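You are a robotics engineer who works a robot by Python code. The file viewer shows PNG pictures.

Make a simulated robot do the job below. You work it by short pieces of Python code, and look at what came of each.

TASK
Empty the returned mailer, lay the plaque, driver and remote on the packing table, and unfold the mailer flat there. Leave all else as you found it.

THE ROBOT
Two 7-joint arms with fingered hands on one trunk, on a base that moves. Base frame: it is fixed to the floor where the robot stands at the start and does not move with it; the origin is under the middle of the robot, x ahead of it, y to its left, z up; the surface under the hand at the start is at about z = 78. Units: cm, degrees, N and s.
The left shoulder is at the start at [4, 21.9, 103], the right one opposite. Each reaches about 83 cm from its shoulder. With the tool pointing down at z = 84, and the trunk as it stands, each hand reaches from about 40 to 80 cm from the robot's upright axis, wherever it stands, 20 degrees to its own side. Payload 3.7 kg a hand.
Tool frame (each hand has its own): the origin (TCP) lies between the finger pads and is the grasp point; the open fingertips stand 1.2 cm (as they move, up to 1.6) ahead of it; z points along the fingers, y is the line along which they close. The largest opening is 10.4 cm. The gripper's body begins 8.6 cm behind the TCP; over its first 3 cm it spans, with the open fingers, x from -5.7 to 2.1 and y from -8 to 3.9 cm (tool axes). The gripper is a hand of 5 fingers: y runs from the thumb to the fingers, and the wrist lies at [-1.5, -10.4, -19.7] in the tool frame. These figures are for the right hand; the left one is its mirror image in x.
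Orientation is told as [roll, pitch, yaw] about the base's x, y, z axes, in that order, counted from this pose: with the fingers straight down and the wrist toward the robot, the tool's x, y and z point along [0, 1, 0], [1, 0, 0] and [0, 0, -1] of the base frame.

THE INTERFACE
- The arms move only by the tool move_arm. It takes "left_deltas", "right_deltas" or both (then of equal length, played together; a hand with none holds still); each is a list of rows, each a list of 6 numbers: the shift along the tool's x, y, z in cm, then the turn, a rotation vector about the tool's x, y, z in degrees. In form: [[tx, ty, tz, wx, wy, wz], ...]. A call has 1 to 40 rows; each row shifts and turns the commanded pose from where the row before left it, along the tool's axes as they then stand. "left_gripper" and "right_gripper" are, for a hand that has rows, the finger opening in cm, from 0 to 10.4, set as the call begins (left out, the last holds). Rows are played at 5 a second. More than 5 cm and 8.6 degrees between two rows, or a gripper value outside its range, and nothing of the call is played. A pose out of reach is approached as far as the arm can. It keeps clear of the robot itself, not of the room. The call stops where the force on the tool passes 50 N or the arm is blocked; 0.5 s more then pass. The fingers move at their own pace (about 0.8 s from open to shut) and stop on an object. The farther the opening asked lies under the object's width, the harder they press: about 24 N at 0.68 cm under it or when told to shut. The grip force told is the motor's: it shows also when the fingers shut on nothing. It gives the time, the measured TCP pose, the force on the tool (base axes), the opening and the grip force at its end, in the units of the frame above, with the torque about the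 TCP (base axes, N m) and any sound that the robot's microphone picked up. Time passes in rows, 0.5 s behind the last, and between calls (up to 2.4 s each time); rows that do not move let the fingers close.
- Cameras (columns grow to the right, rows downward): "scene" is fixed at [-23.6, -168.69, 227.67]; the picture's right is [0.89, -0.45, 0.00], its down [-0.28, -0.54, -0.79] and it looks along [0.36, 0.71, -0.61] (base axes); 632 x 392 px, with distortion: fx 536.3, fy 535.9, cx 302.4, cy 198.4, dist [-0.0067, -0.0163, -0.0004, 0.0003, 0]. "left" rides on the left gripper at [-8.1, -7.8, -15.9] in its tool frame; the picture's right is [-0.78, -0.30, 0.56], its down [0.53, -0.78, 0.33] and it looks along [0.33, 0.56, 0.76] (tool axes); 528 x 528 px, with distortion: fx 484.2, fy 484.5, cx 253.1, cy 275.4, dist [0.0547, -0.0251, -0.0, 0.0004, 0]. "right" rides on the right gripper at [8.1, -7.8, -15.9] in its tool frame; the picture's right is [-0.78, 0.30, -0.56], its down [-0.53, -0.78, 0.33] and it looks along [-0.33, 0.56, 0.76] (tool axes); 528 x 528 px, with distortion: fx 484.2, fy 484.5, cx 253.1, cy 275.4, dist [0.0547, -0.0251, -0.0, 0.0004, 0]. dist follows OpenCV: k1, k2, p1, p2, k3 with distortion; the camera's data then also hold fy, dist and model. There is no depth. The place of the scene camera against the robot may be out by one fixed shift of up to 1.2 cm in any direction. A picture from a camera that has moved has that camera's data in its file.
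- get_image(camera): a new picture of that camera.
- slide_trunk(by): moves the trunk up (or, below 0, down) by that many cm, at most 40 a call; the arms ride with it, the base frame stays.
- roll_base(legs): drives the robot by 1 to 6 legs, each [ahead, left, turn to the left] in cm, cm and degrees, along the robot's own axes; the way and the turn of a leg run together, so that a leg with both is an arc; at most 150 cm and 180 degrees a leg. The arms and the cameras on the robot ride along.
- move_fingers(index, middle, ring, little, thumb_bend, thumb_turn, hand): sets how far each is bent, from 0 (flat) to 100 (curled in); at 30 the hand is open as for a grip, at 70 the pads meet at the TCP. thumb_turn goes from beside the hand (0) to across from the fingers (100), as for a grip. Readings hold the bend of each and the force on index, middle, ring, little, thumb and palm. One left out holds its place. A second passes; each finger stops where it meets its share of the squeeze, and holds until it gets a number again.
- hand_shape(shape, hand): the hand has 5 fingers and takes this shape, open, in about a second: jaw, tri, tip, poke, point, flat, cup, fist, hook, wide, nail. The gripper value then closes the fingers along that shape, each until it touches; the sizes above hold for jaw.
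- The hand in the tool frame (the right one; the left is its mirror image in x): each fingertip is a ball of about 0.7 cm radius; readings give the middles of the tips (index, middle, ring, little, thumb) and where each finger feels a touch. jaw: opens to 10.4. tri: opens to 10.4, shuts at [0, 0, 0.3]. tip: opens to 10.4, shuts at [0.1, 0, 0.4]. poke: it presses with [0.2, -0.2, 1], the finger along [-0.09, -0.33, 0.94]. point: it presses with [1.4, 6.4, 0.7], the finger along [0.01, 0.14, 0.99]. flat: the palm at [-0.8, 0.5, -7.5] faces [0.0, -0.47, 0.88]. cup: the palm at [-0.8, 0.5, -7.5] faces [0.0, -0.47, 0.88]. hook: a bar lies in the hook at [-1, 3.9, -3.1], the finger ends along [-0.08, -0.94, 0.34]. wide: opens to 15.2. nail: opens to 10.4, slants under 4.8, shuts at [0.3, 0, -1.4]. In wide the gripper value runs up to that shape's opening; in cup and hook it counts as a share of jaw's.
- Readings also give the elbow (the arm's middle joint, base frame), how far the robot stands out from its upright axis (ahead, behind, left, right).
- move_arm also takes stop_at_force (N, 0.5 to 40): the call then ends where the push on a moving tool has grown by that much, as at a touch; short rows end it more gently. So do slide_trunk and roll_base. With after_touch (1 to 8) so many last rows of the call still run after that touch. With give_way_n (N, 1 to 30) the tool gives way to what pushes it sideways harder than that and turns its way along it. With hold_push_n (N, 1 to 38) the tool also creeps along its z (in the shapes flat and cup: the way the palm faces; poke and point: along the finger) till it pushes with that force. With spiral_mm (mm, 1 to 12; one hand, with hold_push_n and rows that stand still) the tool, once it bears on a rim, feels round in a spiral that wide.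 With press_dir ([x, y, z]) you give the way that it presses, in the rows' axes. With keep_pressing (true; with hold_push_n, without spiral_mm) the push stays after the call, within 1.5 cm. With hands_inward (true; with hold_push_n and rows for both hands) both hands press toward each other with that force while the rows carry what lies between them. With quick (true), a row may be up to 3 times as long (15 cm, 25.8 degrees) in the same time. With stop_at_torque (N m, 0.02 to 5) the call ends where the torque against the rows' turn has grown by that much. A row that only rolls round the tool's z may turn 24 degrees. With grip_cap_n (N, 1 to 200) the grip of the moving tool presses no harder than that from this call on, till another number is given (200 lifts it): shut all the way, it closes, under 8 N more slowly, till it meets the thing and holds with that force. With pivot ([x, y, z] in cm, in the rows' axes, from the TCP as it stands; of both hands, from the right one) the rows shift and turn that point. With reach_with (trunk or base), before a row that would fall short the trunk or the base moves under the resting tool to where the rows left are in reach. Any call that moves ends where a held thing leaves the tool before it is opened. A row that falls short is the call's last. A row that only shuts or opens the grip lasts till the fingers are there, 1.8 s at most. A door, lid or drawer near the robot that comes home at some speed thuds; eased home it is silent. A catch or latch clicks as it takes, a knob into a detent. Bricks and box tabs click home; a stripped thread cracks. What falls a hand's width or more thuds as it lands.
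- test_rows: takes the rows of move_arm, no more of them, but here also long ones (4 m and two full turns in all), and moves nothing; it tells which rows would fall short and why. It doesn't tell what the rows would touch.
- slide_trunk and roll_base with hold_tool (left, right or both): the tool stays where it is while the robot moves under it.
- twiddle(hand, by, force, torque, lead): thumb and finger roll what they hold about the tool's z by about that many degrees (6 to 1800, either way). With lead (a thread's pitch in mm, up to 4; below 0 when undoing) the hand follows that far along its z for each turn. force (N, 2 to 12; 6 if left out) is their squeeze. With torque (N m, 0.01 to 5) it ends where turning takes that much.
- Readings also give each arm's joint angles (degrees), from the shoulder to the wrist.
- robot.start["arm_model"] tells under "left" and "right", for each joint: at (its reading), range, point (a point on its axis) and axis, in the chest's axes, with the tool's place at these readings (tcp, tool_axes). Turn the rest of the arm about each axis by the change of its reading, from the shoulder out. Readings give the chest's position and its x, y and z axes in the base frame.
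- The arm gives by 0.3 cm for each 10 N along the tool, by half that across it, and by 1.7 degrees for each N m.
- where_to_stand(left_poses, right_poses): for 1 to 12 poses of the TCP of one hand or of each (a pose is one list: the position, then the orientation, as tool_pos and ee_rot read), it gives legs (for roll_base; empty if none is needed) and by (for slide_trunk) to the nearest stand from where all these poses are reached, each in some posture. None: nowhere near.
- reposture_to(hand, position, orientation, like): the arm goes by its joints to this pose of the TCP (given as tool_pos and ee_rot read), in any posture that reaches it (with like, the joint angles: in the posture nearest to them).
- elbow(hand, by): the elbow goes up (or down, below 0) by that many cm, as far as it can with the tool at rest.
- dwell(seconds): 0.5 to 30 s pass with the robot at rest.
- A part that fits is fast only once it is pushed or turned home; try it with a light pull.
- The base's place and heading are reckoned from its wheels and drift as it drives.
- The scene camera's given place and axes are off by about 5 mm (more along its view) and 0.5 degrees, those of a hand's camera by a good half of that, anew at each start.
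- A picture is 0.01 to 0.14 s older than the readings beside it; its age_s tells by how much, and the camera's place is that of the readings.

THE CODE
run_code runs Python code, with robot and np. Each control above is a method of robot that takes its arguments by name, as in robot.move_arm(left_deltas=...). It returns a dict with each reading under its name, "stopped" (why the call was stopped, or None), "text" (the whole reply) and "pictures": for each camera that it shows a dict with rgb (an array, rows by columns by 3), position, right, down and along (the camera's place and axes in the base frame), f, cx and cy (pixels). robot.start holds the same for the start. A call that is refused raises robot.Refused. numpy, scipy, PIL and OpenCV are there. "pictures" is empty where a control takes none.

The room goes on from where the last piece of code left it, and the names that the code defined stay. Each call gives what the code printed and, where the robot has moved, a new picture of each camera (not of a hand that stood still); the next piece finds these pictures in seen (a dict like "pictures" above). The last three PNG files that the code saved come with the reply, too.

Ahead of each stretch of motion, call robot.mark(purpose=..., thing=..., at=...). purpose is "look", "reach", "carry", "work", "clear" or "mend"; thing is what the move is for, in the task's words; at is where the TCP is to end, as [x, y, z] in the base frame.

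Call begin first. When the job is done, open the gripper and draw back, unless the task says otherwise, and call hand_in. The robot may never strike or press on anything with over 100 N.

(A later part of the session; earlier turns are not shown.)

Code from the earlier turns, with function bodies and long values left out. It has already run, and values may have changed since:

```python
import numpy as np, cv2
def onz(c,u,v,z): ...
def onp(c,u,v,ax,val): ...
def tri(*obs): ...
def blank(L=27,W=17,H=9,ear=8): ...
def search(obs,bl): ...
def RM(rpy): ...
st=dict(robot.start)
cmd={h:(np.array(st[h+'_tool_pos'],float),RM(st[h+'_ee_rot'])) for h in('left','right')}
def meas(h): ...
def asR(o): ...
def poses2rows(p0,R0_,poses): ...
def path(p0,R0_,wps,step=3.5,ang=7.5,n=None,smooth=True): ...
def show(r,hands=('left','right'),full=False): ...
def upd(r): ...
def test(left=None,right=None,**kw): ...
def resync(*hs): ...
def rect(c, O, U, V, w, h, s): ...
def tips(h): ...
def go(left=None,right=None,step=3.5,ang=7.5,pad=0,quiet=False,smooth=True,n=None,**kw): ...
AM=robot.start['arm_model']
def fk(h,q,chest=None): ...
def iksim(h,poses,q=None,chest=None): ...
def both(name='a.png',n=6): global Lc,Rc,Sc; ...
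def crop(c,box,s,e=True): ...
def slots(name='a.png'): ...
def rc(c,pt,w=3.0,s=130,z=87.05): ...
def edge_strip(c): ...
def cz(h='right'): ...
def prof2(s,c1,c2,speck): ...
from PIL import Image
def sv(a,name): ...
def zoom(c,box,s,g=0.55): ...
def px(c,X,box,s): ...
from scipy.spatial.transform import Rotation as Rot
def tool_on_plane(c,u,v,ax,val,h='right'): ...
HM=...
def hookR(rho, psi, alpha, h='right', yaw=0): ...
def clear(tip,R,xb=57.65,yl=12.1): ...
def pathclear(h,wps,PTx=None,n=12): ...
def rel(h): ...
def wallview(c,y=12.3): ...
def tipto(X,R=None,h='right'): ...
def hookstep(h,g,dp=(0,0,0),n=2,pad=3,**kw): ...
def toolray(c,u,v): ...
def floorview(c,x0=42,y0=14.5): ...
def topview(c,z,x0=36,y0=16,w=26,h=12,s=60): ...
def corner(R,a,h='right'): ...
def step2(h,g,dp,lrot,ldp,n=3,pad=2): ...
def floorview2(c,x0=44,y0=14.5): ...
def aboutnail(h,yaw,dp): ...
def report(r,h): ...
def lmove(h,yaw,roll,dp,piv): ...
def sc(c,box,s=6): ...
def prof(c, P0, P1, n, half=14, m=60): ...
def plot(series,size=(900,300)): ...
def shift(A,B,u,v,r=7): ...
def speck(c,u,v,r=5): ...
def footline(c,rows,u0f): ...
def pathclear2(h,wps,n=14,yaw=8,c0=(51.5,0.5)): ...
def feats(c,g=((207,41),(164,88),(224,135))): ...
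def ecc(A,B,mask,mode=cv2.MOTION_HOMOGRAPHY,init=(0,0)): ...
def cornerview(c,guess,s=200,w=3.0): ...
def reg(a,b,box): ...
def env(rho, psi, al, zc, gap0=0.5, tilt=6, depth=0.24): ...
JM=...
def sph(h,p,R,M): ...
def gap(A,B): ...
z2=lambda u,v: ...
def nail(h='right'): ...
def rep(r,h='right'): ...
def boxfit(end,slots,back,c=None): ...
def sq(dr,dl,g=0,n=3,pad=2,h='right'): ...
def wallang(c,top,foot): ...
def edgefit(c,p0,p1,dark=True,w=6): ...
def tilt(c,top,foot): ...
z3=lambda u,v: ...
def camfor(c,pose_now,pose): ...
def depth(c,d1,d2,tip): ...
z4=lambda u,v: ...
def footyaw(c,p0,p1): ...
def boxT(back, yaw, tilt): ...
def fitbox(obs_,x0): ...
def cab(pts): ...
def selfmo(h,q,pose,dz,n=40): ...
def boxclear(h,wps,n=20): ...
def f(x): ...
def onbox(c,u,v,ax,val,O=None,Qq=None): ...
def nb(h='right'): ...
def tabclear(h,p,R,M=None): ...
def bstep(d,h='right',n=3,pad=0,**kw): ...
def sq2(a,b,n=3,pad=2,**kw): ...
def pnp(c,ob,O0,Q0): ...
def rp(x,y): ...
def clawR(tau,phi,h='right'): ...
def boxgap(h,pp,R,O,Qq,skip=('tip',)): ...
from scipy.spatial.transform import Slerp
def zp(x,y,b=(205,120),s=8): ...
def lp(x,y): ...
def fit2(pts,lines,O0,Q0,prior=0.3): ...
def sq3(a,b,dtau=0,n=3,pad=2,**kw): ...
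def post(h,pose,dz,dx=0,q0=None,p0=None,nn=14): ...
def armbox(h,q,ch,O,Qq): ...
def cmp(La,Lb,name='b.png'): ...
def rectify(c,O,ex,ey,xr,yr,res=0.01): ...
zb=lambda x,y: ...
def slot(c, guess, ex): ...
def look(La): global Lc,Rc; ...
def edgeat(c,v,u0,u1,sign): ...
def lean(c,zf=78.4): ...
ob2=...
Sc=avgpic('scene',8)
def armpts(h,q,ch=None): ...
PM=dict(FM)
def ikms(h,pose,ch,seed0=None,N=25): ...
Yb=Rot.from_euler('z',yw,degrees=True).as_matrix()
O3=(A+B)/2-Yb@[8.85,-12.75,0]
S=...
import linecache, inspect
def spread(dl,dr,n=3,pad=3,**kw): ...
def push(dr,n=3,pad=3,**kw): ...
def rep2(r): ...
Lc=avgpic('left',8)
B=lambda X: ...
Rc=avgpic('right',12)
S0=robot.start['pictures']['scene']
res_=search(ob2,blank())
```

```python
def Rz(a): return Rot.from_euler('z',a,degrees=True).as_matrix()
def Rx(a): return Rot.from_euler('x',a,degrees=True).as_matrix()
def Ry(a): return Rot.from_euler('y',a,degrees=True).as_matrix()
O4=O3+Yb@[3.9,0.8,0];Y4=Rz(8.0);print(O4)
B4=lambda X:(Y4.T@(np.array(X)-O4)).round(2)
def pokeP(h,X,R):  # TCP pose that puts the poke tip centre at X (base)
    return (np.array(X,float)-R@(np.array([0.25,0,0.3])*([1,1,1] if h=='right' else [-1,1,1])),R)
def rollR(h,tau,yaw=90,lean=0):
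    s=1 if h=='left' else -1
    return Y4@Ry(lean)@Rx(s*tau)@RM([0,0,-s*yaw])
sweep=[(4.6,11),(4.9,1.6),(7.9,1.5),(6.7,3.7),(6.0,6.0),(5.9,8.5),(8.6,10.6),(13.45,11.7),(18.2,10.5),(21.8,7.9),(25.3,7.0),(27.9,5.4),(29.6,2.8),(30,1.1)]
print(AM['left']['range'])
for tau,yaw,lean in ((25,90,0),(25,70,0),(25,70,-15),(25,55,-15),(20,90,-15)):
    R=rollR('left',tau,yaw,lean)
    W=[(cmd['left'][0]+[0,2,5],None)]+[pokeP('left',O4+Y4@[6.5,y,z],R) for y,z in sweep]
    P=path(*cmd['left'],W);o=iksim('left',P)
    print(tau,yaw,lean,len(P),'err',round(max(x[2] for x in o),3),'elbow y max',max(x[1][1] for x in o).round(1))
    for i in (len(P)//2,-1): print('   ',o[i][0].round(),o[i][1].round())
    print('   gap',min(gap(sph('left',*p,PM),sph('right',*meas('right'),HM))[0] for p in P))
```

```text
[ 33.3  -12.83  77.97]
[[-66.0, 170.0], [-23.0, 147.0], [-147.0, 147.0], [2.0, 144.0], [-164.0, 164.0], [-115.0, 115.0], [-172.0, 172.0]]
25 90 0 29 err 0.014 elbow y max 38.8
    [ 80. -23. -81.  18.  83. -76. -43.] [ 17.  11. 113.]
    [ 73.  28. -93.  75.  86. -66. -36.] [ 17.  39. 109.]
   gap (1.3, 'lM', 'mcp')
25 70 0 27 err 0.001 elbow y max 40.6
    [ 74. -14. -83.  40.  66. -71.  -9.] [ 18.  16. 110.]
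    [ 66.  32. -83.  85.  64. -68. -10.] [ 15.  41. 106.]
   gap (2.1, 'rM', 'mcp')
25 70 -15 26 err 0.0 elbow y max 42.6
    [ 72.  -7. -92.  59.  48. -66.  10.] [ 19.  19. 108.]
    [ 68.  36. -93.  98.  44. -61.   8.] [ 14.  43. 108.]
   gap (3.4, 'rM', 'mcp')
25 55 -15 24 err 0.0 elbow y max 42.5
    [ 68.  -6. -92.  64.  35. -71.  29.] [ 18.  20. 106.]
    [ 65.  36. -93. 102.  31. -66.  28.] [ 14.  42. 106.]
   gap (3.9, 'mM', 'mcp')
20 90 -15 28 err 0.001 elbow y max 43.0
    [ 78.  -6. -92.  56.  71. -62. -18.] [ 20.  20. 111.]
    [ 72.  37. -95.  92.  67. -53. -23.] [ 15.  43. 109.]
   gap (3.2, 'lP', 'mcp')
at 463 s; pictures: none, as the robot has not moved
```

```python
cp=np.array(st['chest position']);cR=np.array(st['chest axes']).T
print(cp,[ (k,st[k]) for k in st if k.startswith(('stands','robot x','trunk'))])
for dx,dy in ((0,-12),(-3,-12),(-3,-15),(3,-12)):
    ch=(cp+[dx,dy,0],cR)
    qL=iksim('left',[meas('left')]*4,None,ch)[-1][0];qR=iksim('right',[meas('right')]*4,None,ch)[-1][0]
    print('shift',dx,dy,qL.round(),qR.round(),'cab',round(cab(fk('right',qR,ch)[2]),1),fk('right',qR,ch)[2][3].round())
    for tau,yaw,lean in ((25,65,-10),):
        R=rollR('left',tau,yaw,lean)
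        W=[(cmd['left'][0]+[0,2,5],None)]+[pokeP('left',O4+Y4@[6.5,y,z],R) for y,z in sweep]
        P=path(*cmd['left'],W);o=iksim('left',P,qL,ch)
        print('  L err',round(max(x[2] for x in o),3),'elbow y max',max(x[1][1] for x in o).round(1),o[len(P)//2][0].round(),o[-1][0].round())
        R=rollR('right',tau,yaw,lean)
        W=[pokeP('right',O4+Y4@[9,-y,z],R) for y,z in sweep]
        P=path(*cmd['right'],W);o=iksim('right',P,qR,ch)
        print('  R err',round(max(x[2] for x in o),3),'cab',round(min(cab(fk('right',x[0],ch)[2]) for x in o),1),o[len(P)//2][0].round(),o[-1][0].round(),o[-1][1].round())
```

```text
[-14.71   3.67 117.53] [('trunk travel left (down, up)', [-41.3, 5.9]), ('robot x, y, heading', [-14.75, 4.25, -0.2]), ('stands out', [67.9, 33.5, 28.6, 39.1])]
shift 0 -12 [ 59.   3. -97.  99.  -6. -99.  97.] [ 52.  10. -33.  46.  65. -64. -87.] cab 19.4 [ 15. -35. 100.]
  L err 0.001 elbow y max 37.1 [ 77.  13. -97.  79.  55. -64.  15.] [ 74.  52. -99.  98.  56. -50.  -1.]
  R err 0.001 cab 9.8 [ 51.  14. -40.  80.  37. -86. -40.] [ 47.  30. -30.  59.  51. -71. -72.] [ 11. -45. 100.]
shift -3 -12 [ 60.   3. -95.  94.  -5. -94.  96.] [ 62.   4. -32.  24.  69. -61. -98.] cab 24.0 [ 15. -31. 104.]
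  L err 0.001 elbow y max 35.6 [ 78.  10. -98.  70.  59. -61.   9.] [ 75.  48. -99.  90.  60. -48.  -6.]
  R err 0.001 cab 12.4 [ 56.  12. -42.  70.  40. -82. -43.] [ 54.  26. -33.  45.  53. -67. -77.] [ 11. -43. 102.]
shift -3 -15 [ 61.   8. -96. 100.  -5. -94.  97.] [ 63.   1. -33.  21.  68. -59. -97.] cab 23.2 [ 15. -33. 105.]
  L err 0.001 elbow y max 33.8 [  80.   15. -100.   74.   61.  -59.    9.] [  77.   51. -103.   89.   64.  -45.  -10.]
  R err 0.001 cab 10.5 [ 57.   9. -43.  68.  38. -82. -41.] [ 53.  24. -34.  49.  51. -68. -72.] [ 11. -45. 101.]
shift 3 -12 [  58.    2.  -99.  103.   -7. -104.   98.] [ 46.  14. -33.  60.  63. -66. -80.] cab 17.0 [ 15. -37.  97.]
  L err 0.001 elbow y max 38.4 [ 76.  15. -96.  87.  52. -68.  20.] [ 72.  55. -99. 105.  51. -52.   3.]
  R err 0.001 cab 7.6 [ 47.  16. -39.  89.  36. -90. -37.] [ 40.  33. -27.  70.  50. -73. -68.] [ 11. -47.  98.]
at 463 s; pictures: none, as the robot has not moved
```

```python
RL1=rollR('left',25,65,-10)
hovL=pokeP('left',O4+Y4@[6.5,4.4,12.5],RL1)
robot.mark(purpose='reach',thing='left inner side panel of the mailer',at=pokeP('left',O4+Y4@[6.5,7.9,1.5],RL1)[0].round(1).tolist())
r=robot.roll_base(legs=[[0,-12,0]],hold_tool='both');upd(r);resync();show(r);print(r['robot x, y, heading'])
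both('a.png')
```

```text
t 467.1 stopped stopped in leg 1: the held thing left the tool; the commanded pose is now the measured one
left pos [32.4, -16.92, 86.3] rot [0.3, -28.0, 2.2] F [6.0, 0.4, -0.9] T [-0.04, 0.01, 0.03] open 0.91 grip 0.0 ff [4.8, 0.9, 0.1, 0.0, 0.0, 0.0]
   q [58.0, 0.8, -95.0, 96.6, -7.1, -99.2, 95.2] elbow [16.15, 12.72, 100.55]
right pos [48.99, -17.88, 79.5] rot [-20.0, -1.0, 87.5] F [-4.1, 0.3, 1.3] T [0.02, -0.29, 0.02] open 0.0 grip 0.1 ff [0.4, 0.0, 0.0, 5.2, 0.4, 0.1]
   q [51.1, 11.7, -32.1, 48.4, 65.5, -65.3, -87.0] elbow [14.51, -34.55, 99.05]
    left_touch: [[-0.72, 0.42, 0.09], [1.08, 0.39, 0.11], -, -, -] | right_touch: [[1.61, 6.3, 0.64], -, -, [-4.88, 1.43, -4.22], [1.43, -2.42, -4.23]] | stops so far: 2, the hardest at 52 N | stopped in leg 1: the held thing left the tool; the commanded pose is now the measured one
[-14.83, -7.41, -0.4]
at 467 s; pictures: scene, left, a.png
```

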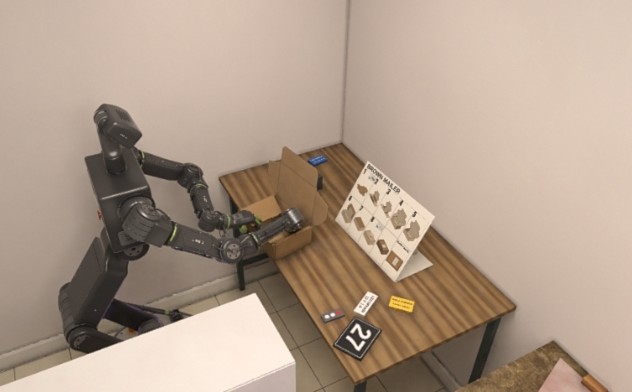

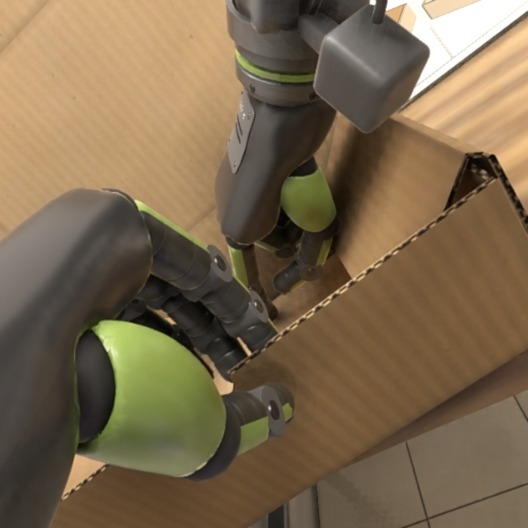

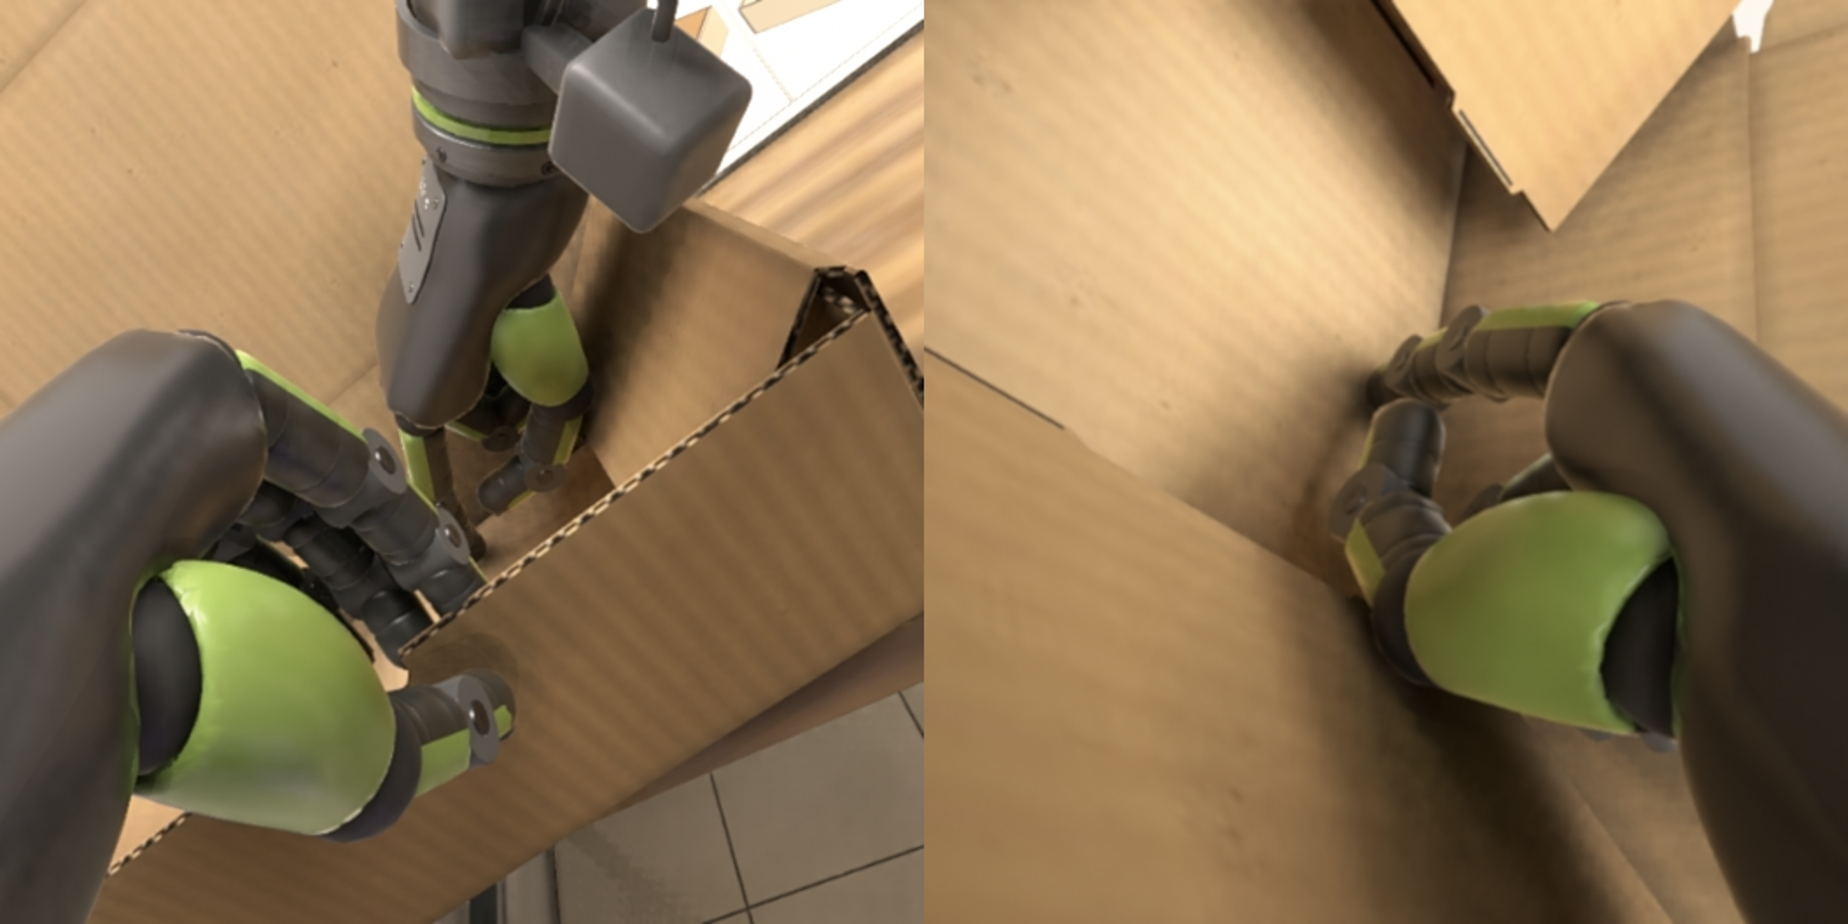

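```python
p0=cmd['left'][0]
WL=[(p0+[0.3,0.3,3.2],None),(p0+[2.5,4,4.8],Slerp([0,1],Rot.from_matrix([cmd['left'][1],RL1]))(0.35).as_matrix()),hovL]
WR=[(cmd['right'][0]+Y4@[-1.0,0.3,0.15],None)]
P=path(*cmd['left'],WL);print(len(P),min(gap(sph('left',*p,JM),sph('right',*WR[0][:1],cmd['right'][1],HM))[0] for p in P))
r=go(left=WL,right=WR,left_gripper=3.0,quiet=True);show(r)
both('a.png')
```

```text
11 (4.4, 'iP', 'cam')
t 469.8 stopped None
left pos [39.17, -7.65, 90.68] rot [20.4, 18.0, -51.8] F [0.3, 0.0, 0.2] T [-0.01, 0.02, -0.01] open 2.9 grip 0.0 ff [0.1, 0.0, 0.1, 0.1, 0.0, 0.0]
   q [80.5, 12.0, -86.7, 82.3, 57.9, -76.3, 11.8] elbow [20.18, 19.06, 112.55]
right pos [48.08, -17.8, 79.54] rot [-19.8, -1.1, 87.3] F [0.2, -0.8, -0.1] T [0.01, 0.01, 0.03] open 0.0 grip 0.0 ff [0.0, 0.1, 0.1, 0.1, 0.0, 0.0]
   q [49.2, 13.0, -32.3, 52.8, 64.8, -66.0, -84.1] elbow [13.65, -35.24, 98.54]
    left joints allow a turn about the tool's z of: [70.0, -110.0] | right joints allow a turn about the tool's z of: [90.0, -30.0] | stops so far: 2, the hardest at 52 N
at 470 s; pictures: scene, right, left, a.png
```

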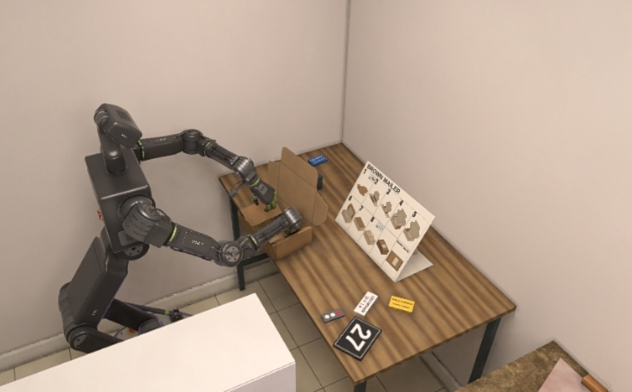

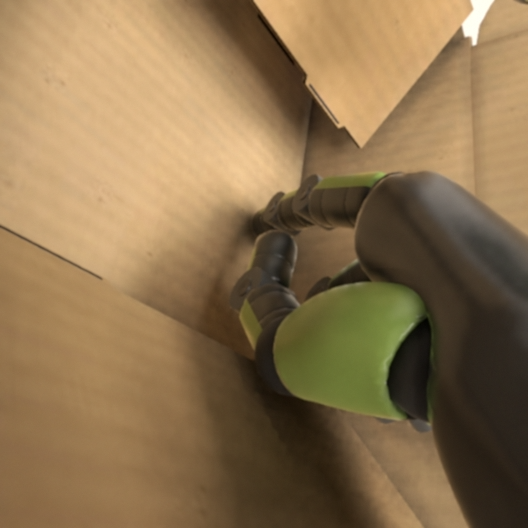

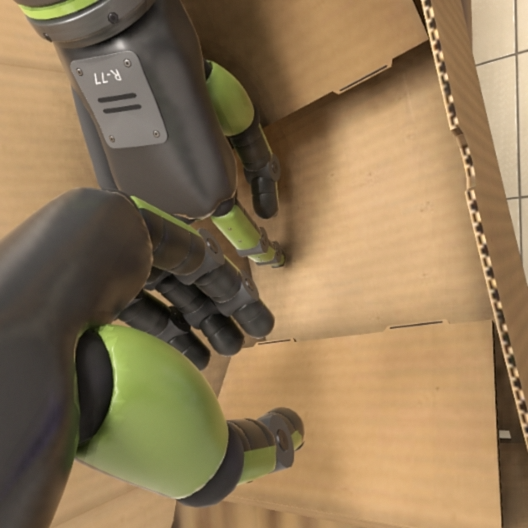

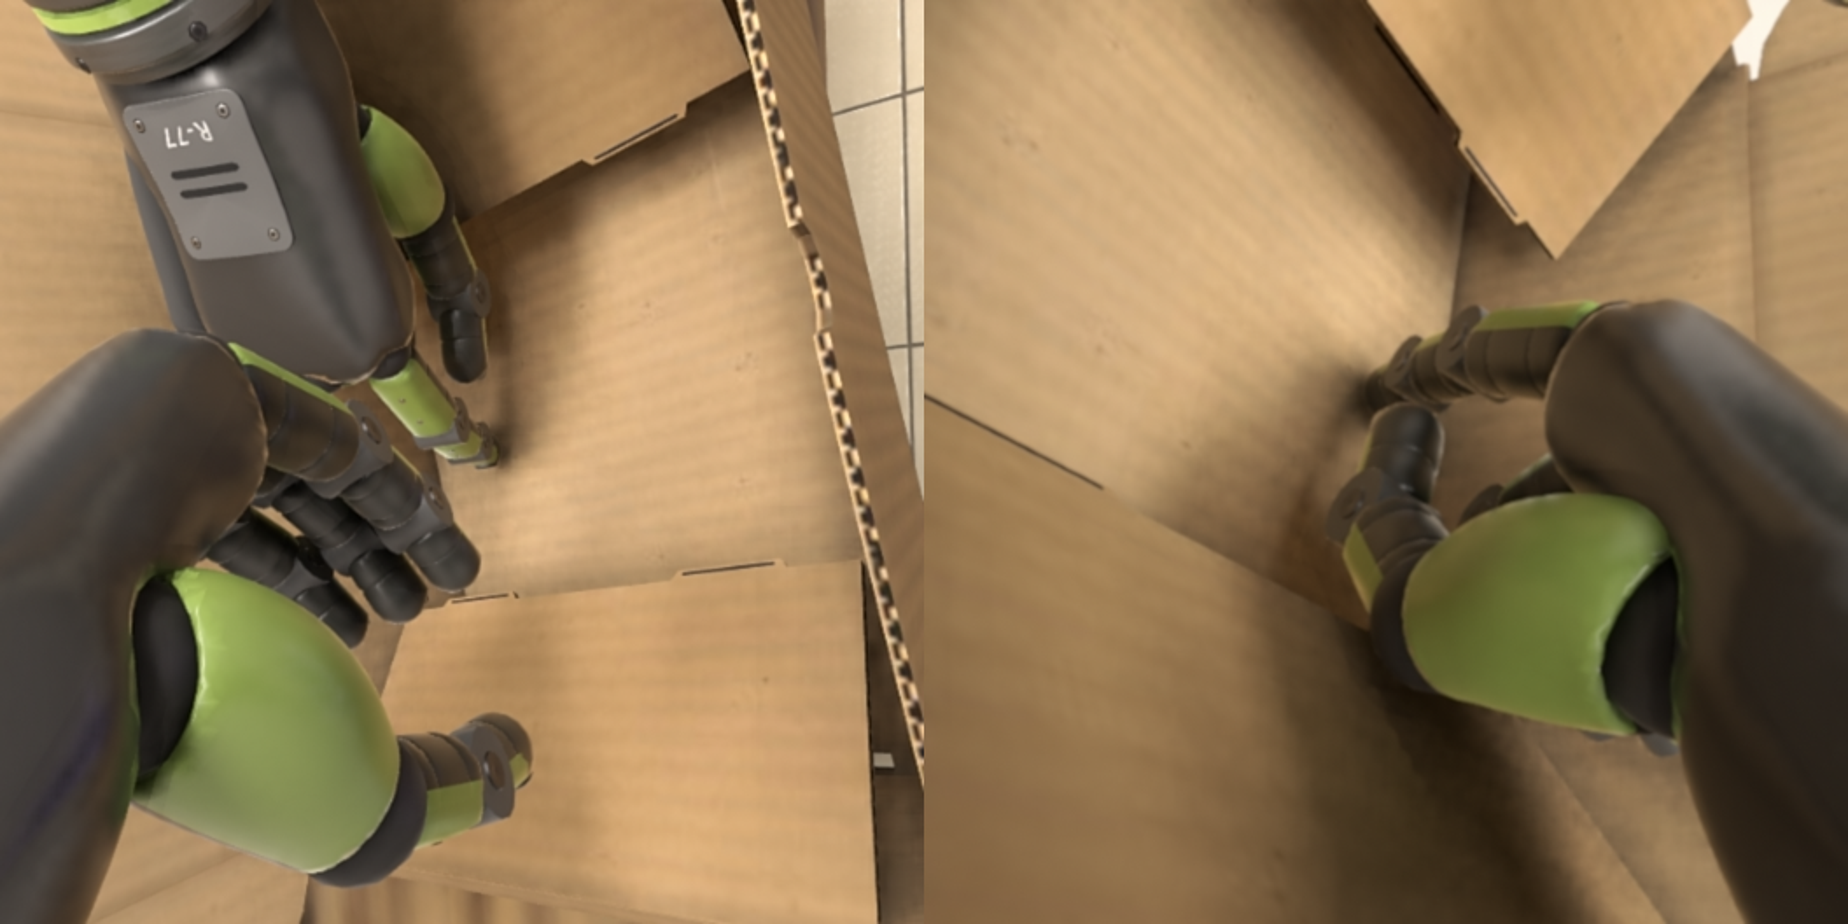

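```python
X,e=tri((Lc,*lp(516,593)),(Rc,*rp(1459,146)));print(B4(X),e)
for u,v in ((861,561),(780,560),(678,570),(685,116),(590,164)):
    print(B4(onz(Lc,*lp(u,v),X[2])))
print('rim',B4(onz(Lc,*lp(793,222),86.9)),B4(onz(Lc,*lp(818,335),86.9)),B4(onz(Lc,*lp(922,770),86.9)),B4(onz(Lc,*lp(745,10),86.9)))
print('ridge',B4(onz(Lc,*lp(330,880),87.6)),B4(onz(Lc,*lp(620,912),87.6)))
def down(h): return (cmd[h][1].T@np.array([0,0,-1.])).round(3).tolist()
robot.mark(purpose='work',thing='floor of the mailer, to hold it down',at=(cmd['right'][0]-[0,0,0.2]).round(1).tolist())
r=robot.move_arm(right_deltas=[[0]*6]*4,hold_push_n=6,press_dir=down('right'),keep_pressing=True);upd(r);resync('right');show(r,('right',))
robot.mark(purpose='reach',thing='left inner side panel of the mailer',at=pokeP('left',O4+Y4@[6.5,7.9,1.5],RL1)[0].round(1).tolist())
r=robot.hand_shape(shape='poke',hand='left');upd(r);show(r);print(r['left_fingertips'])
```

```text
[11.65  5.09  4.01] [0.02, 0.02]
[0.47 4.84 4.01]
[2.47 4.66 4.01]
[5.47 4.72 4.01]
[ 2.78 -7.63  4.01]
[ 5.85 -7.57  4.01]
rim [-1.03 -2.83  8.93] [-1.1  -0.53  8.93] [-1.42  8.16  8.93] [-0.85 -7.18  8.93]
ridge [17.29 13.3   9.63] [ 5.76 12.07  9.63]
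t 471.0 stopped None
right pos [48.1, -18.1, 79.11] rot [-19.7, -1.6, 87.4] F [-0.5, -1.4, 5.5] T [0.28, 0.03, 0.03] open 0.0 grip 0.1 ff [4.7, 0.0, 0.1, 0.0, 0.3, 0.0]
   q [49.1, 12.8, -31.9, 51.6, 65.6, -65.6, -85.6] elbow [13.64, -35.06, 98.69]
    right_touch: [[1.81, 6.86, 0.53], -, -, -, -] | right joints allow a turn about the tool's z of: [90.0, -30.0] | stops so far: 2, the hardest at 52 N
t 472.6 stopped None
left pos [39.23, -7.58, 90.57] rot [20.3, 17.8, -51.6] F [-0.6, 0.0, -0.3] T [0.0, 0.02, 0.01] open 0.02 grip 0.1 ff [0.0, 0.0, 0.0, 0.1, 0.1, 0.0]
   q [80.4, 12.1, -86.7, 82.3, 57.7, -76.2, 11.8] elbow [20.18, 19.06, 112.55]
right pos [48.16, -17.86, 79.28] rot [-19.9, -1.8, 87.2] F [0.4, -0.1, 4.7] T [0.3, 0.05, -0.03] open 9.6 grip 0.1 ff [4.9, 0.1, 0.0, 0.1, 0.0, 0.1]
   q [49.0, 12.8, -31.8, 51.8, 65.6, -65.4, -85.4] elbow [13.58, -35.14, 98.08]
    right_touch: [[1.77, 6.87, 0.53], -, -, -, -] | stops so far: 2, the hardest at 52 N
[[-0.3, 0.43, 0.44], [0.91, -0.3, -4.55], [2.48, -0.73, -5.01], [3.83, -0.91, -5.63], [-0.98, 0.17, -3.89]]
at 473 s; pictures: scene, right, left
```

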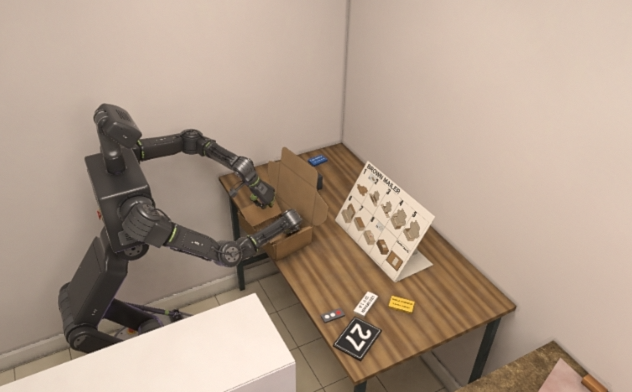

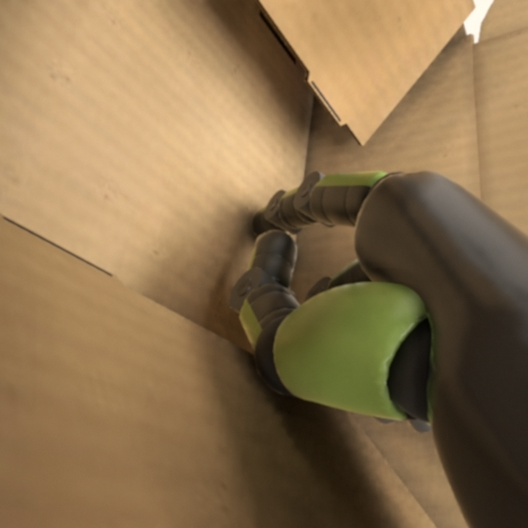

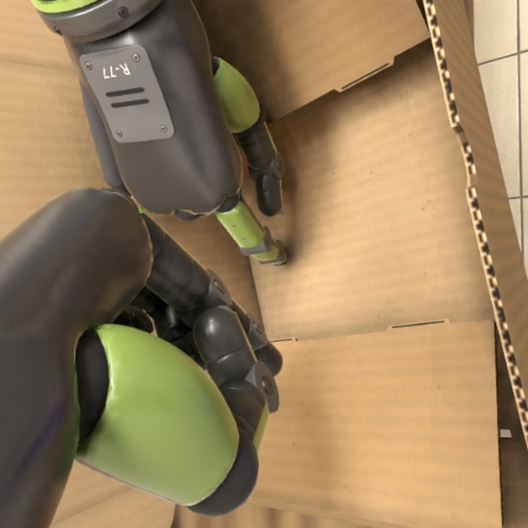

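```python
O5=O4+Y4@[-0.05,-1.7,0];Y5=Rz(10.0);B5=lambda X:(Y5.T@(np.array(X)-O5)).round(2);print(O5)
PT2=np.array([0.3,0.43,0.44])
def pokeP(h,X,R): return (np.array(X,float)-R@(PT2*([1,1,1] if h=='right' else [-1,1,1])),R)
PM['tip']=((0.3,0.43,0.44),0.72);PM['tT']=((0.98,0.17,-3.89),0.85);PM['tI']=((1.6,-2.2,-3.6),1.0);PM['tM']=((1.3,-4.2,-6),1.3)
sweep=[(4.6,7),(4.7,2.8),(7.6,2.5),(6.9,3.9),(6.2,6.0),(6.1,8.5),(8.8,10.6),(13.45,11.7),(18.2,10.5),(21.8,7.9),(25.3,7.0),(27.9,5.4),(29.6,2.8),(30,1.15)]
xs=lambda y: 5.5 if y<8 else min(8.5,5.5+(y-8)*0.3)
W=[pokeP('left',O5+Y5@[xs(y),y,z],RL1) for y,z in sweep]
SR=sph('right',*meas('right'),HM)
for (y,z),w in list(zip(sweep,W))[:8]:
    S=sph('left',*w,PM);bb={k:B5(v[0]) for k,v in S.items()}
    print((y,z),gap(S,SR)[0],'front',min((round(bb[k][0]-S[k][1]+0.12*bb[k][2]-0.22,1),k) for k in S if bb[k][2]-S[k][1]<9),'max x',max((round(bb[k][0]+S[k][1],1),k) for k in S))
S=sph('left',*W[2],PM);print({k:B5(v[0]).tolist() for k,v in S.items()})
test(left=W)
```

```text
[ 33.49 -14.52  77.97]
(4.6, 7) (3.6, 'rP', 'mcp') front (np.float64(5.3), 'iP') max x (np.float64(10.7), 'lP')
(4.7, 2.8) (2.1, 'rM', 'mcp') front (np.float64(1.1), 'tM') max x (np.float64(10.7), 'lP')
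(7.6, 2.5) (4.1, 'mM', 'mcp') front (np.float64(1.0), 'tM') max x (np.float64(10.7), 'lP')
(6.9, 3.9) (4.1, 'mM', 'mcp') front (np.float64(2.2), 'tI') max x (np.float64(10.7), 'lP')
(6.2, 6.0) (4.7, 'iP', 'mcp') front (np.float64(2.4), 'tI') max x (np.float64(10.7), 'lP')
(6.1, 8.5) (5.0, 'iP', 'mcp') front (np.float64(5.6), 'tip') max x (np.float64(10.7), 'lP')
Traceback (most recent call last):
  File "code312", line 11, in <module>
    print((y,z),gap(S,SR)[0],'front',min((round(bb[k][0]-S[k][1]+0.12*bb[k][2]-0.22,1),k) for k in S if bb[k][2]-S[k][1]<9),'max x',max((round(bb[k][0]+S[k][1],1),k) for k in S))
                                     ~~~^^^^^^^^^^^^^^^^^^^^^^^^^^^^^^^^^^^^^^^^^^^^^^^^^^^^^^^^^^^^^^^^^^^^^^^^^^^^^^^^^^^
ValueError: min() iterable argument is empty
at 473 s; pictures: none, as the robot has not moved
```

```python
def rollR(h,tau,yaw=65,lean=-10):
    s=1 if h=='left' else -1
    return Y5@Ry(lean)@Rx(s*tau)@RM([0,0,-s*yaw])
sw1=[(5.8,4.6,7,25),(5.8,4.8,2.7,26),(5.8,7.7,2.2,37),(5.8,7.0,3.7,38),(5.9,6.2,5.9,38),(6.0,6.1,8.4,36),(6.8,8.8,10.6,30),(7.5,13.45,11.7,25)]
W=[pokeP('left',O5+Y5@[x,y,z],rollR('left',t))+(2.0,) for x,y,z,t in sw1]
P=path(*cmd['left'],W);print(len(P),min(gap(sph('left',*p,PM),SR)[0] for p in P))
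tt=robot.test_rows(left_deltas=poses2rows(*cmd['left'],P));print(tt['text'][:300])
if 'every row is in reach' in tt['text']:
    robot.mark(purpose='work',thing='left side wall of the mailer, to unfold it',at=W[-1][0].round(1).tolist())
    r=go(left=W,quiet=True);show(r);rel('left')
    both('a.png')
```

```text
14 (1.8, 'rM', 'mcp')
every row is in reach
left fingertips at the last pose, as now bent (base frame): [[38.2, 0.0, 89.6], [38.3, -0.9, 94.6], [39.3, -0.1, 95.7], [40.1, 0.5, 96.7], [37.2, -2.0, 93.3]]
t 476.6 stopped None
left pos [38.18, 0.37, 90.28] rot [20.5, 17.7, -49.4] F [0.4, 0.1, -0.4] T [0.0, -0.01, -0.01] open 0.02 grip 0.0 ff [0.1, 0.0, 0.1, 0.1, 0.1, 0.0]
   q [79.3, 25.4, -86.1, 93.5, 57.4, -76.0, 11.8] elbow [18.16, 26.5, 112.33]
right pos [48.13, -17.73, 79.24] rot [-19.9, -2.0, 87.3] F [-1.3, 1.0, 6.0] T [0.42, 0.11, 0.02] open 9.6 grip 0.1 ff [6.1, 0.0, 0.0, 0.0, 0.1, 0.0]
   q [49.1, 12.7, -31.8, 51.6, 65.8, -65.5, -85.5] elbow [13.5, -34.72, 98.02]
    right_touch: [[1.84, 6.81, 0.54], -, -, -, -] | left joints allow a turn about the tool's z of: [100.0, -150.0] | stops so far: 2, the hardest at 52 N
at 477 s; pictures: scene, left, a.png
```

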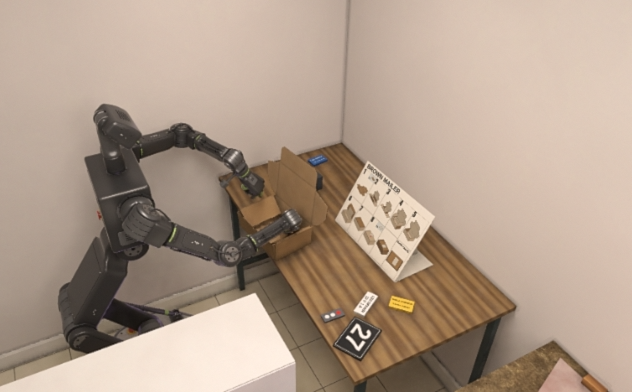

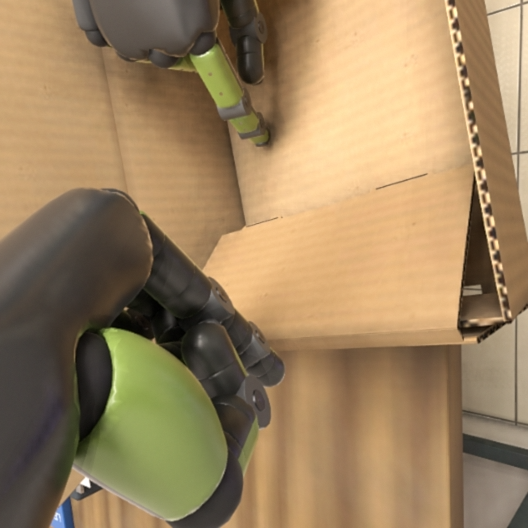

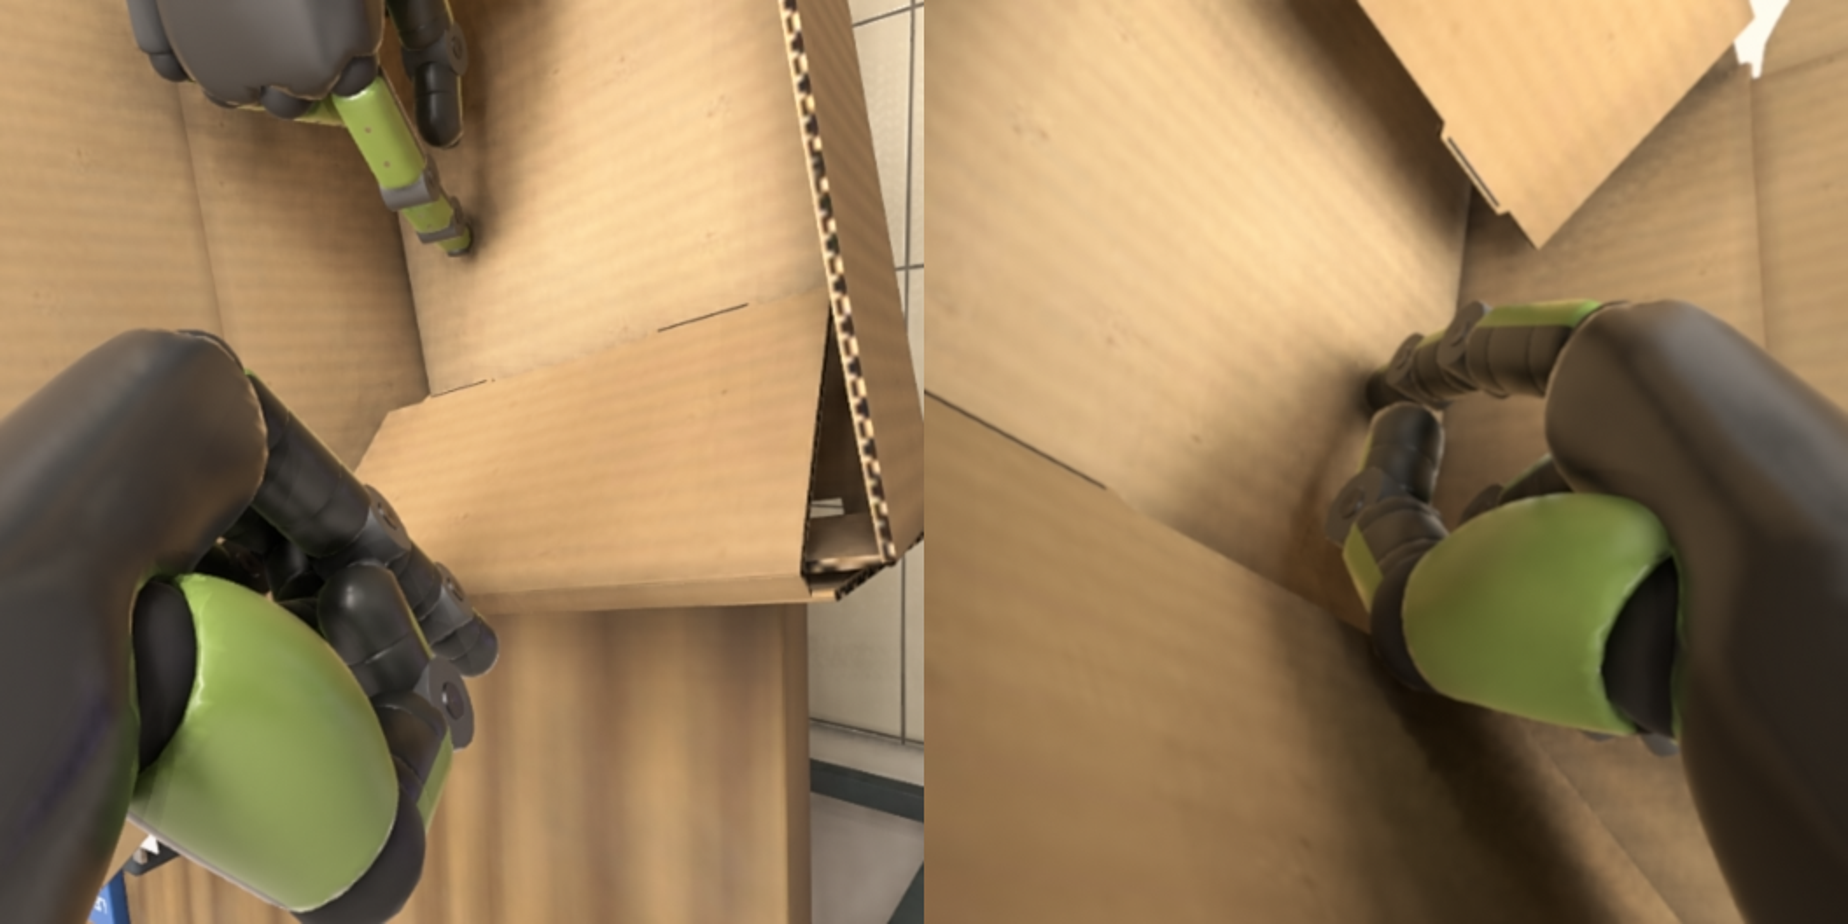

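```python
for p,R in P: print(B5(p+R@(PT2*[-1,1,1])))
X,e=tri((Lc,*lp(493,379)),(Rc,*rp(1441,132)));print('tab',B5(X),e)
X,e=tri((Lc,*lp(388,411)),(Rc,*rp(1539,248)));print('corner',B5(X),e)
X,e=tri((Lc,*lp(430,394)),(Rc,*rp(1497,215)));print('tab far',B5(X),e)
print('ridge',[B5(onz(Lc,*lp(u,v),87.65)) for u,v in ((804,572),(480,592))],[B5(onz(Lc,*lp(u,v),87.1)) for u,v in ((808,600),(490,612))],B5(onz(Lc,*lp(893,563),86.9)))
```

```text
[ 6.52  5.2  10.33]
[6.14 4.89 8.42]
[5.88 4.7  6.49]
[5.8  4.75 4.56]
[5.8  5.36 3.06]
[5.8  6.5  2.64]
[5.82 6.96 3.48]
[5.87 6.59 5.11]
[5.97 6.34 6.97]
[6.19 6.82 8.62]
[6.55 8.06 9.87]
[ 6.91  9.73 10.71]
[ 7.22 11.57 11.25]
[ 7.5  13.45 11.7 ]
tab [11.77  7.09  3.28] [0.02, 0.02]
corner [16.81  7.19  3.56] [0.03, 0.03]
tab far [14.84  6.97  3.23] [0.04, 0.04]
ridge [array([ 0.15, 13.3 ,  9.68]), array([ 8.43, 13.3 ,  9.68])] [array([ 0.39, 13.96,  9.13]), array([ 8.69, 13.94,  9.13])] [-1.2  13.36  8.93]
at 477 s; pictures: none, as the robot has not moved
```

```python
def exact(p0,R0,W,step=2.5,ang=7.5):
    out=[]
    for w in W:
        R1=R0 if w[1] is None else asR(w[1])
        out+=path(p0,R0,[(w[0],R1)],w[2] if len(w)>2 else step,ang,None,False);p0,R0=np.array(w[0],float),R1
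    return out
def run(left=None,right=None,pad=0,check=True,**kw):
    Ps={h:list(P) for h,P in (('left',left),('right',right)) if P}
    n=max(len(P) for P in Ps.values())
    for h in Ps: Ps[h]+=[Ps[h][-1]]*(n-len(Ps[h]))
    a={h+'_deltas':poses2rows(*cmd[h],Ps[h])+[[0.]*6]*pad for h in Ps}
    if check:
        t=robot.test_rows(**a)['text']
        if 'every row is in reach' not in t: print('NOT RUN:',t[:600]);return None
    r=robot.move_arm(**a,**kw);upd(r)
    for h in Ps:
        if kw.get('hold_push_n') or kw.get('give_way_n') or r['stopped'] or 'out of reach' in r['text']: cmd[h]=meas(h)
        else: cmd[h]=Ps[h][-1]
    show(r);return r
sw1=[(6.5,7.2,9.0,25,4),(5.8,5.0,6,25,4),(5.8,5.0,2.4,27,4),(5.8,7.0,1.9,34,2.5),(5.8,8.4,1.8,39,2),(5.8,8.4,1.8,39,2),(5.8,7.7,3.2,40,2),(5.9,6.9,5.2,40,2.5),(6.0,6.5,7.0,39,2.5),(6.0,6.6,8.5,36,2),(6.4,8.0,9.9,33,2.5),(7,10.5,11.0,29,3),(7.5,13.45,11.5,25,3.2)]
W=[pokeP('left',O5+Y5@[x,y,z],rollR('left',t))+(s,) for x,y,z,t,s in sw1]
P=exact(*cmd['left'],W);print(len(P),min(gap(sph('left',*p,PM),SR)[0] for p in P))
robot.mark(purpose='mend',thing='left side wall of the mailer, to unfold it',at=W[-1][0].round(1).tolist())
r=run(left=P);rel('left')
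both('a.png')
```

```text
14 (1.6, 'rM', 'mcp')
t 480.0 stopped None
left pos [38.13, 0.32, 89.97] rot [20.5, 17.7, -49.6] F [0.5, 0.4, -0.3] T [-0.01, -0.01, -0.03] open 0.02 grip 0.0 ff [0.1, 0.1, 0.1, 0.0, 0.0, 0.0]
   q [78.7, 25.5, -85.8, 93.7, 57.0, -76.1, 11.8] elbow [18.02, 26.26, 111.81]
right pos [48.09, -17.72, 79.24] rot [-19.7, -2.0, 87.6] F [-1.5, 2.6, 5.9] T [0.45, 0.11, 0.07] open 9.6 grip 0.0 ff [5.9, 0.1, 0.0, 0.0, 0.1, 0.1]
   q [49.2, 12.6, -31.8, 51.5, 65.9, -65.6, -85.6] elbow [13.62, -35.32, 98.01]
    right_touch: [[1.75, 6.73, 0.42], -, -, -, -] | left joints allow a turn about the tool's z of: [100.0, -150.0] | stops so far: 2, the hardest at 52 N
at 480 s; pictures: scene, a.png
```

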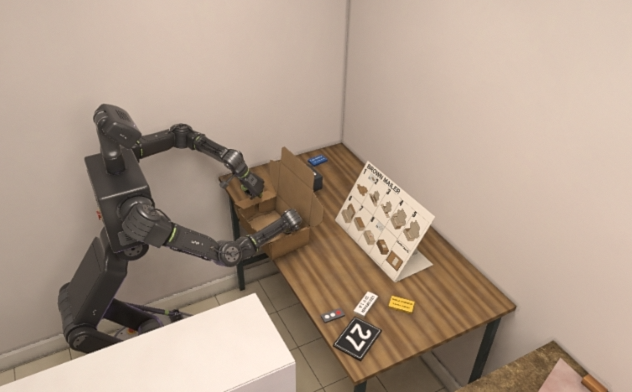

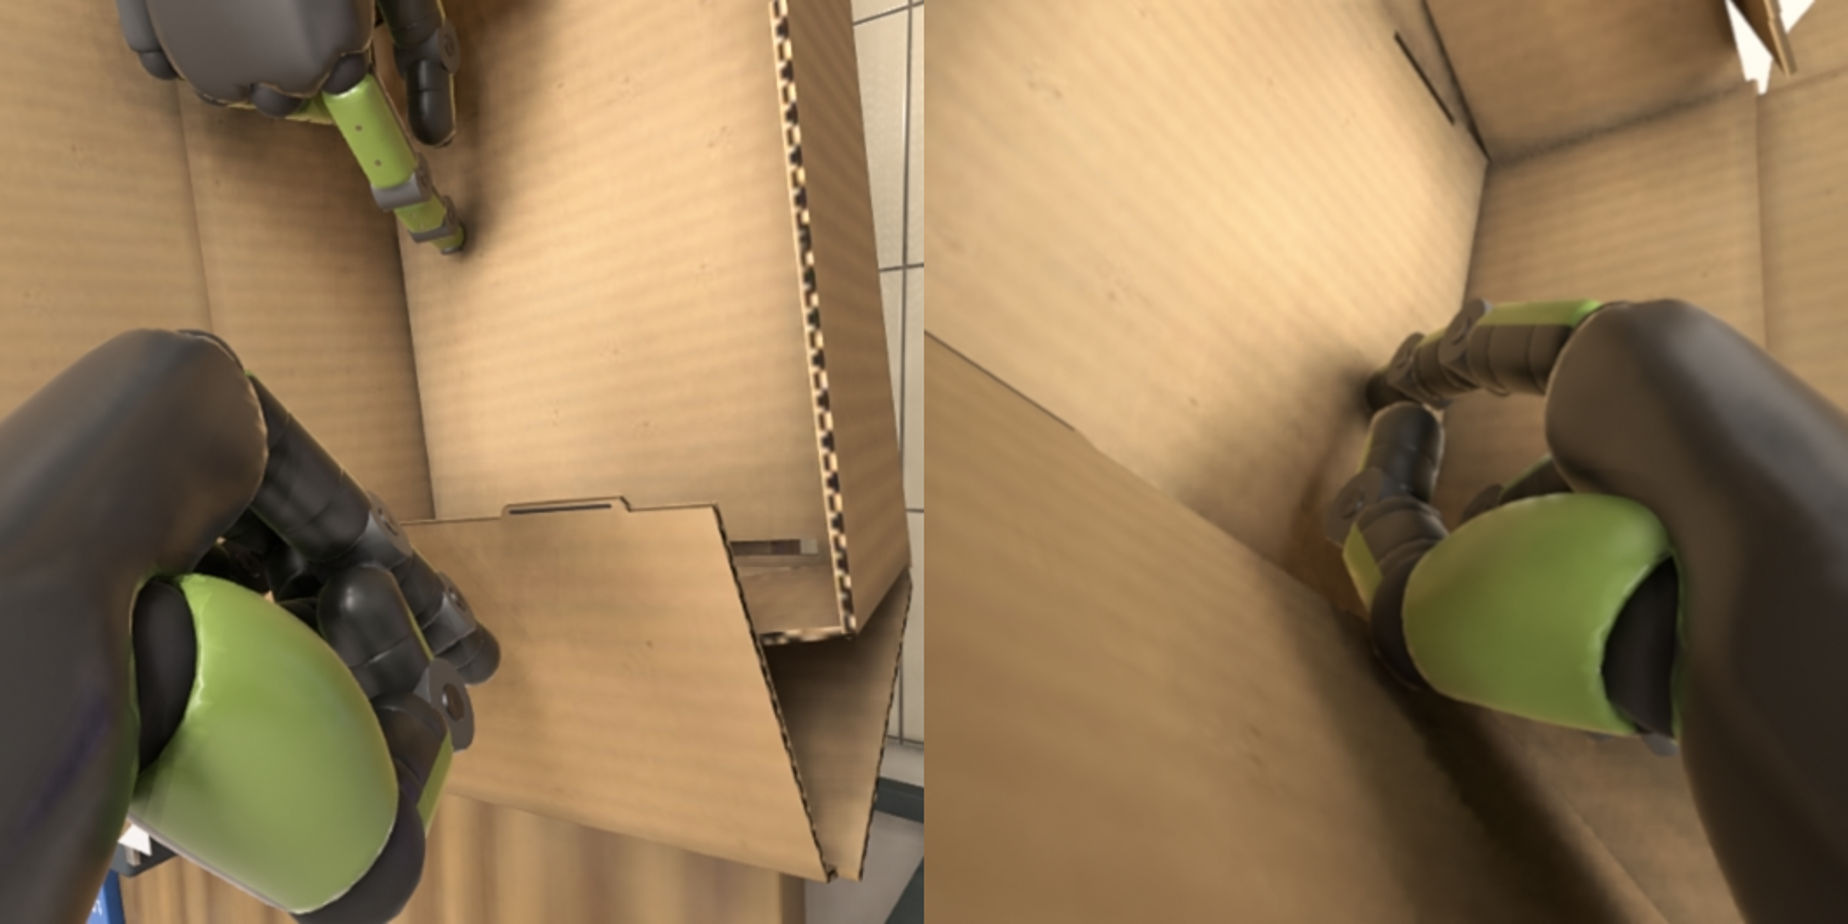

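```python
print('rim',[B5(onz(Lc,*lp(u,v),86.9)) for u,v in ((778,5),(848,630))],'outer bottom',B5(onz(Lc,*lp(910,572),78.1)),'slot',B5(onz(Lc,*lp(817,541),78.19)),B5(onz(Lc,*lp(732,543),78.19)))
print('back edge',B5(onz(Lc,*lp(434,515),78.19)),B5(onz(Lc,*lp(402,250),78.19)),B5(onz(Rc,*rp(1488,160),78.19)))
for z in (8,9,9.5,10,10.5,11): print(z,'foot',B5(onz(Lc,*lp(716,505),77.97+z)),B5(onz(Lc,*lp(402,523),77.97+z)),'tab',B5(onz(Lc,*lp(623,497),77.97+z)),B5(onz(Lc,*lp(506,504),77.97+z)),'Rc',B5(onz(Rc,*rp(1792,70),77.97+z)))
for z in (5,6,7,8,9): print(z,'ridge',B5(onz(Lc,*lp(828,880),77.97+z)),B5(onz(Lc,*lp(860,879),77.97+z)),B5(onz(Lc,*lp(450,793),77.97+z)))
Image.fromarray(zoom(Sc,(210,140,340,270),7,0.8)).save('b.png')
```

```text
rim [array([-1.14,  2.77,  8.93]), array([-0.36, 14.61,  8.93])] outer bottom [ 0.78 15.13  0.13] slot [ 3.04 14.04  0.22] [ 5.61 13.88  0.22]
back edge [18.19 11.56  0.22] [17.26  0.58  0.22] [18.5  14.37  0.22]
8 foot [ 2.22 11.98  8.  ] [12.19 11.33  8.  ] tab [ 4.5  11.51  8.  ] [ 8.09 11.24  8.  ] Rc [33.94 31.29  8.  ]
9 foot [ 1.75 11.89  9.  ] [11.17 11.28  9.  ] tab [ 3.9  11.45  9.  ] [ 7.29 11.2   9.  ] Rc [27.32 23.23  9.  ]
9.5 foot [ 1.51 11.85  9.5 ] [10.65 11.26  9.5 ] tab [ 3.6  11.42  9.5 ] [ 6.89 11.18  9.5 ] Rc [24.01 19.2   9.5 ]
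10 foot [ 1.28 11.81 10.  ] [10.14 11.23 10.  ] tab [ 3.3  11.39 10.  ] [ 6.49 11.16 10.  ] Rc [20.7  15.17 10.  ]
10.5 foot [ 1.04 11.77 10.5 ] [ 9.63 11.21 10.5 ] tab [ 3.   11.36 10.5 ] [ 6.1  11.14 10.5 ] Rc [17.39 11.14 10.5 ]
11 foot [ 0.81 11.73 11.  ] [ 9.12 11.19 11.  ] tab [ 2.71 11.34 11.  ] [ 5.7  11.12 11.  ] Rc [14.08  7.11 11.  ]
5 ridge [ 2.64 21.81  5.  ] [ 1.86 21.64  5.  ] [15.33 21.11  5.  ]
6 ridge [ 2.21 21.27  6.  ] [ 1.47 21.11  6.  ] [14.3 20.6  6. ]
7 ridge [ 1.79 20.73  7.  ] [ 1.09 20.58  7.  ] [13.27 20.1   7.  ]
8 ridge [ 1.36 20.19  8.  ] [ 0.7  20.05  8.  ] [12.24 19.59  8.  ]
9 ridge [ 0.94 19.65  9.  ] [ 0.31 19.51  9.  ] [11.22 19.09  9.  ]
at 480 s; pictures: b.png
```

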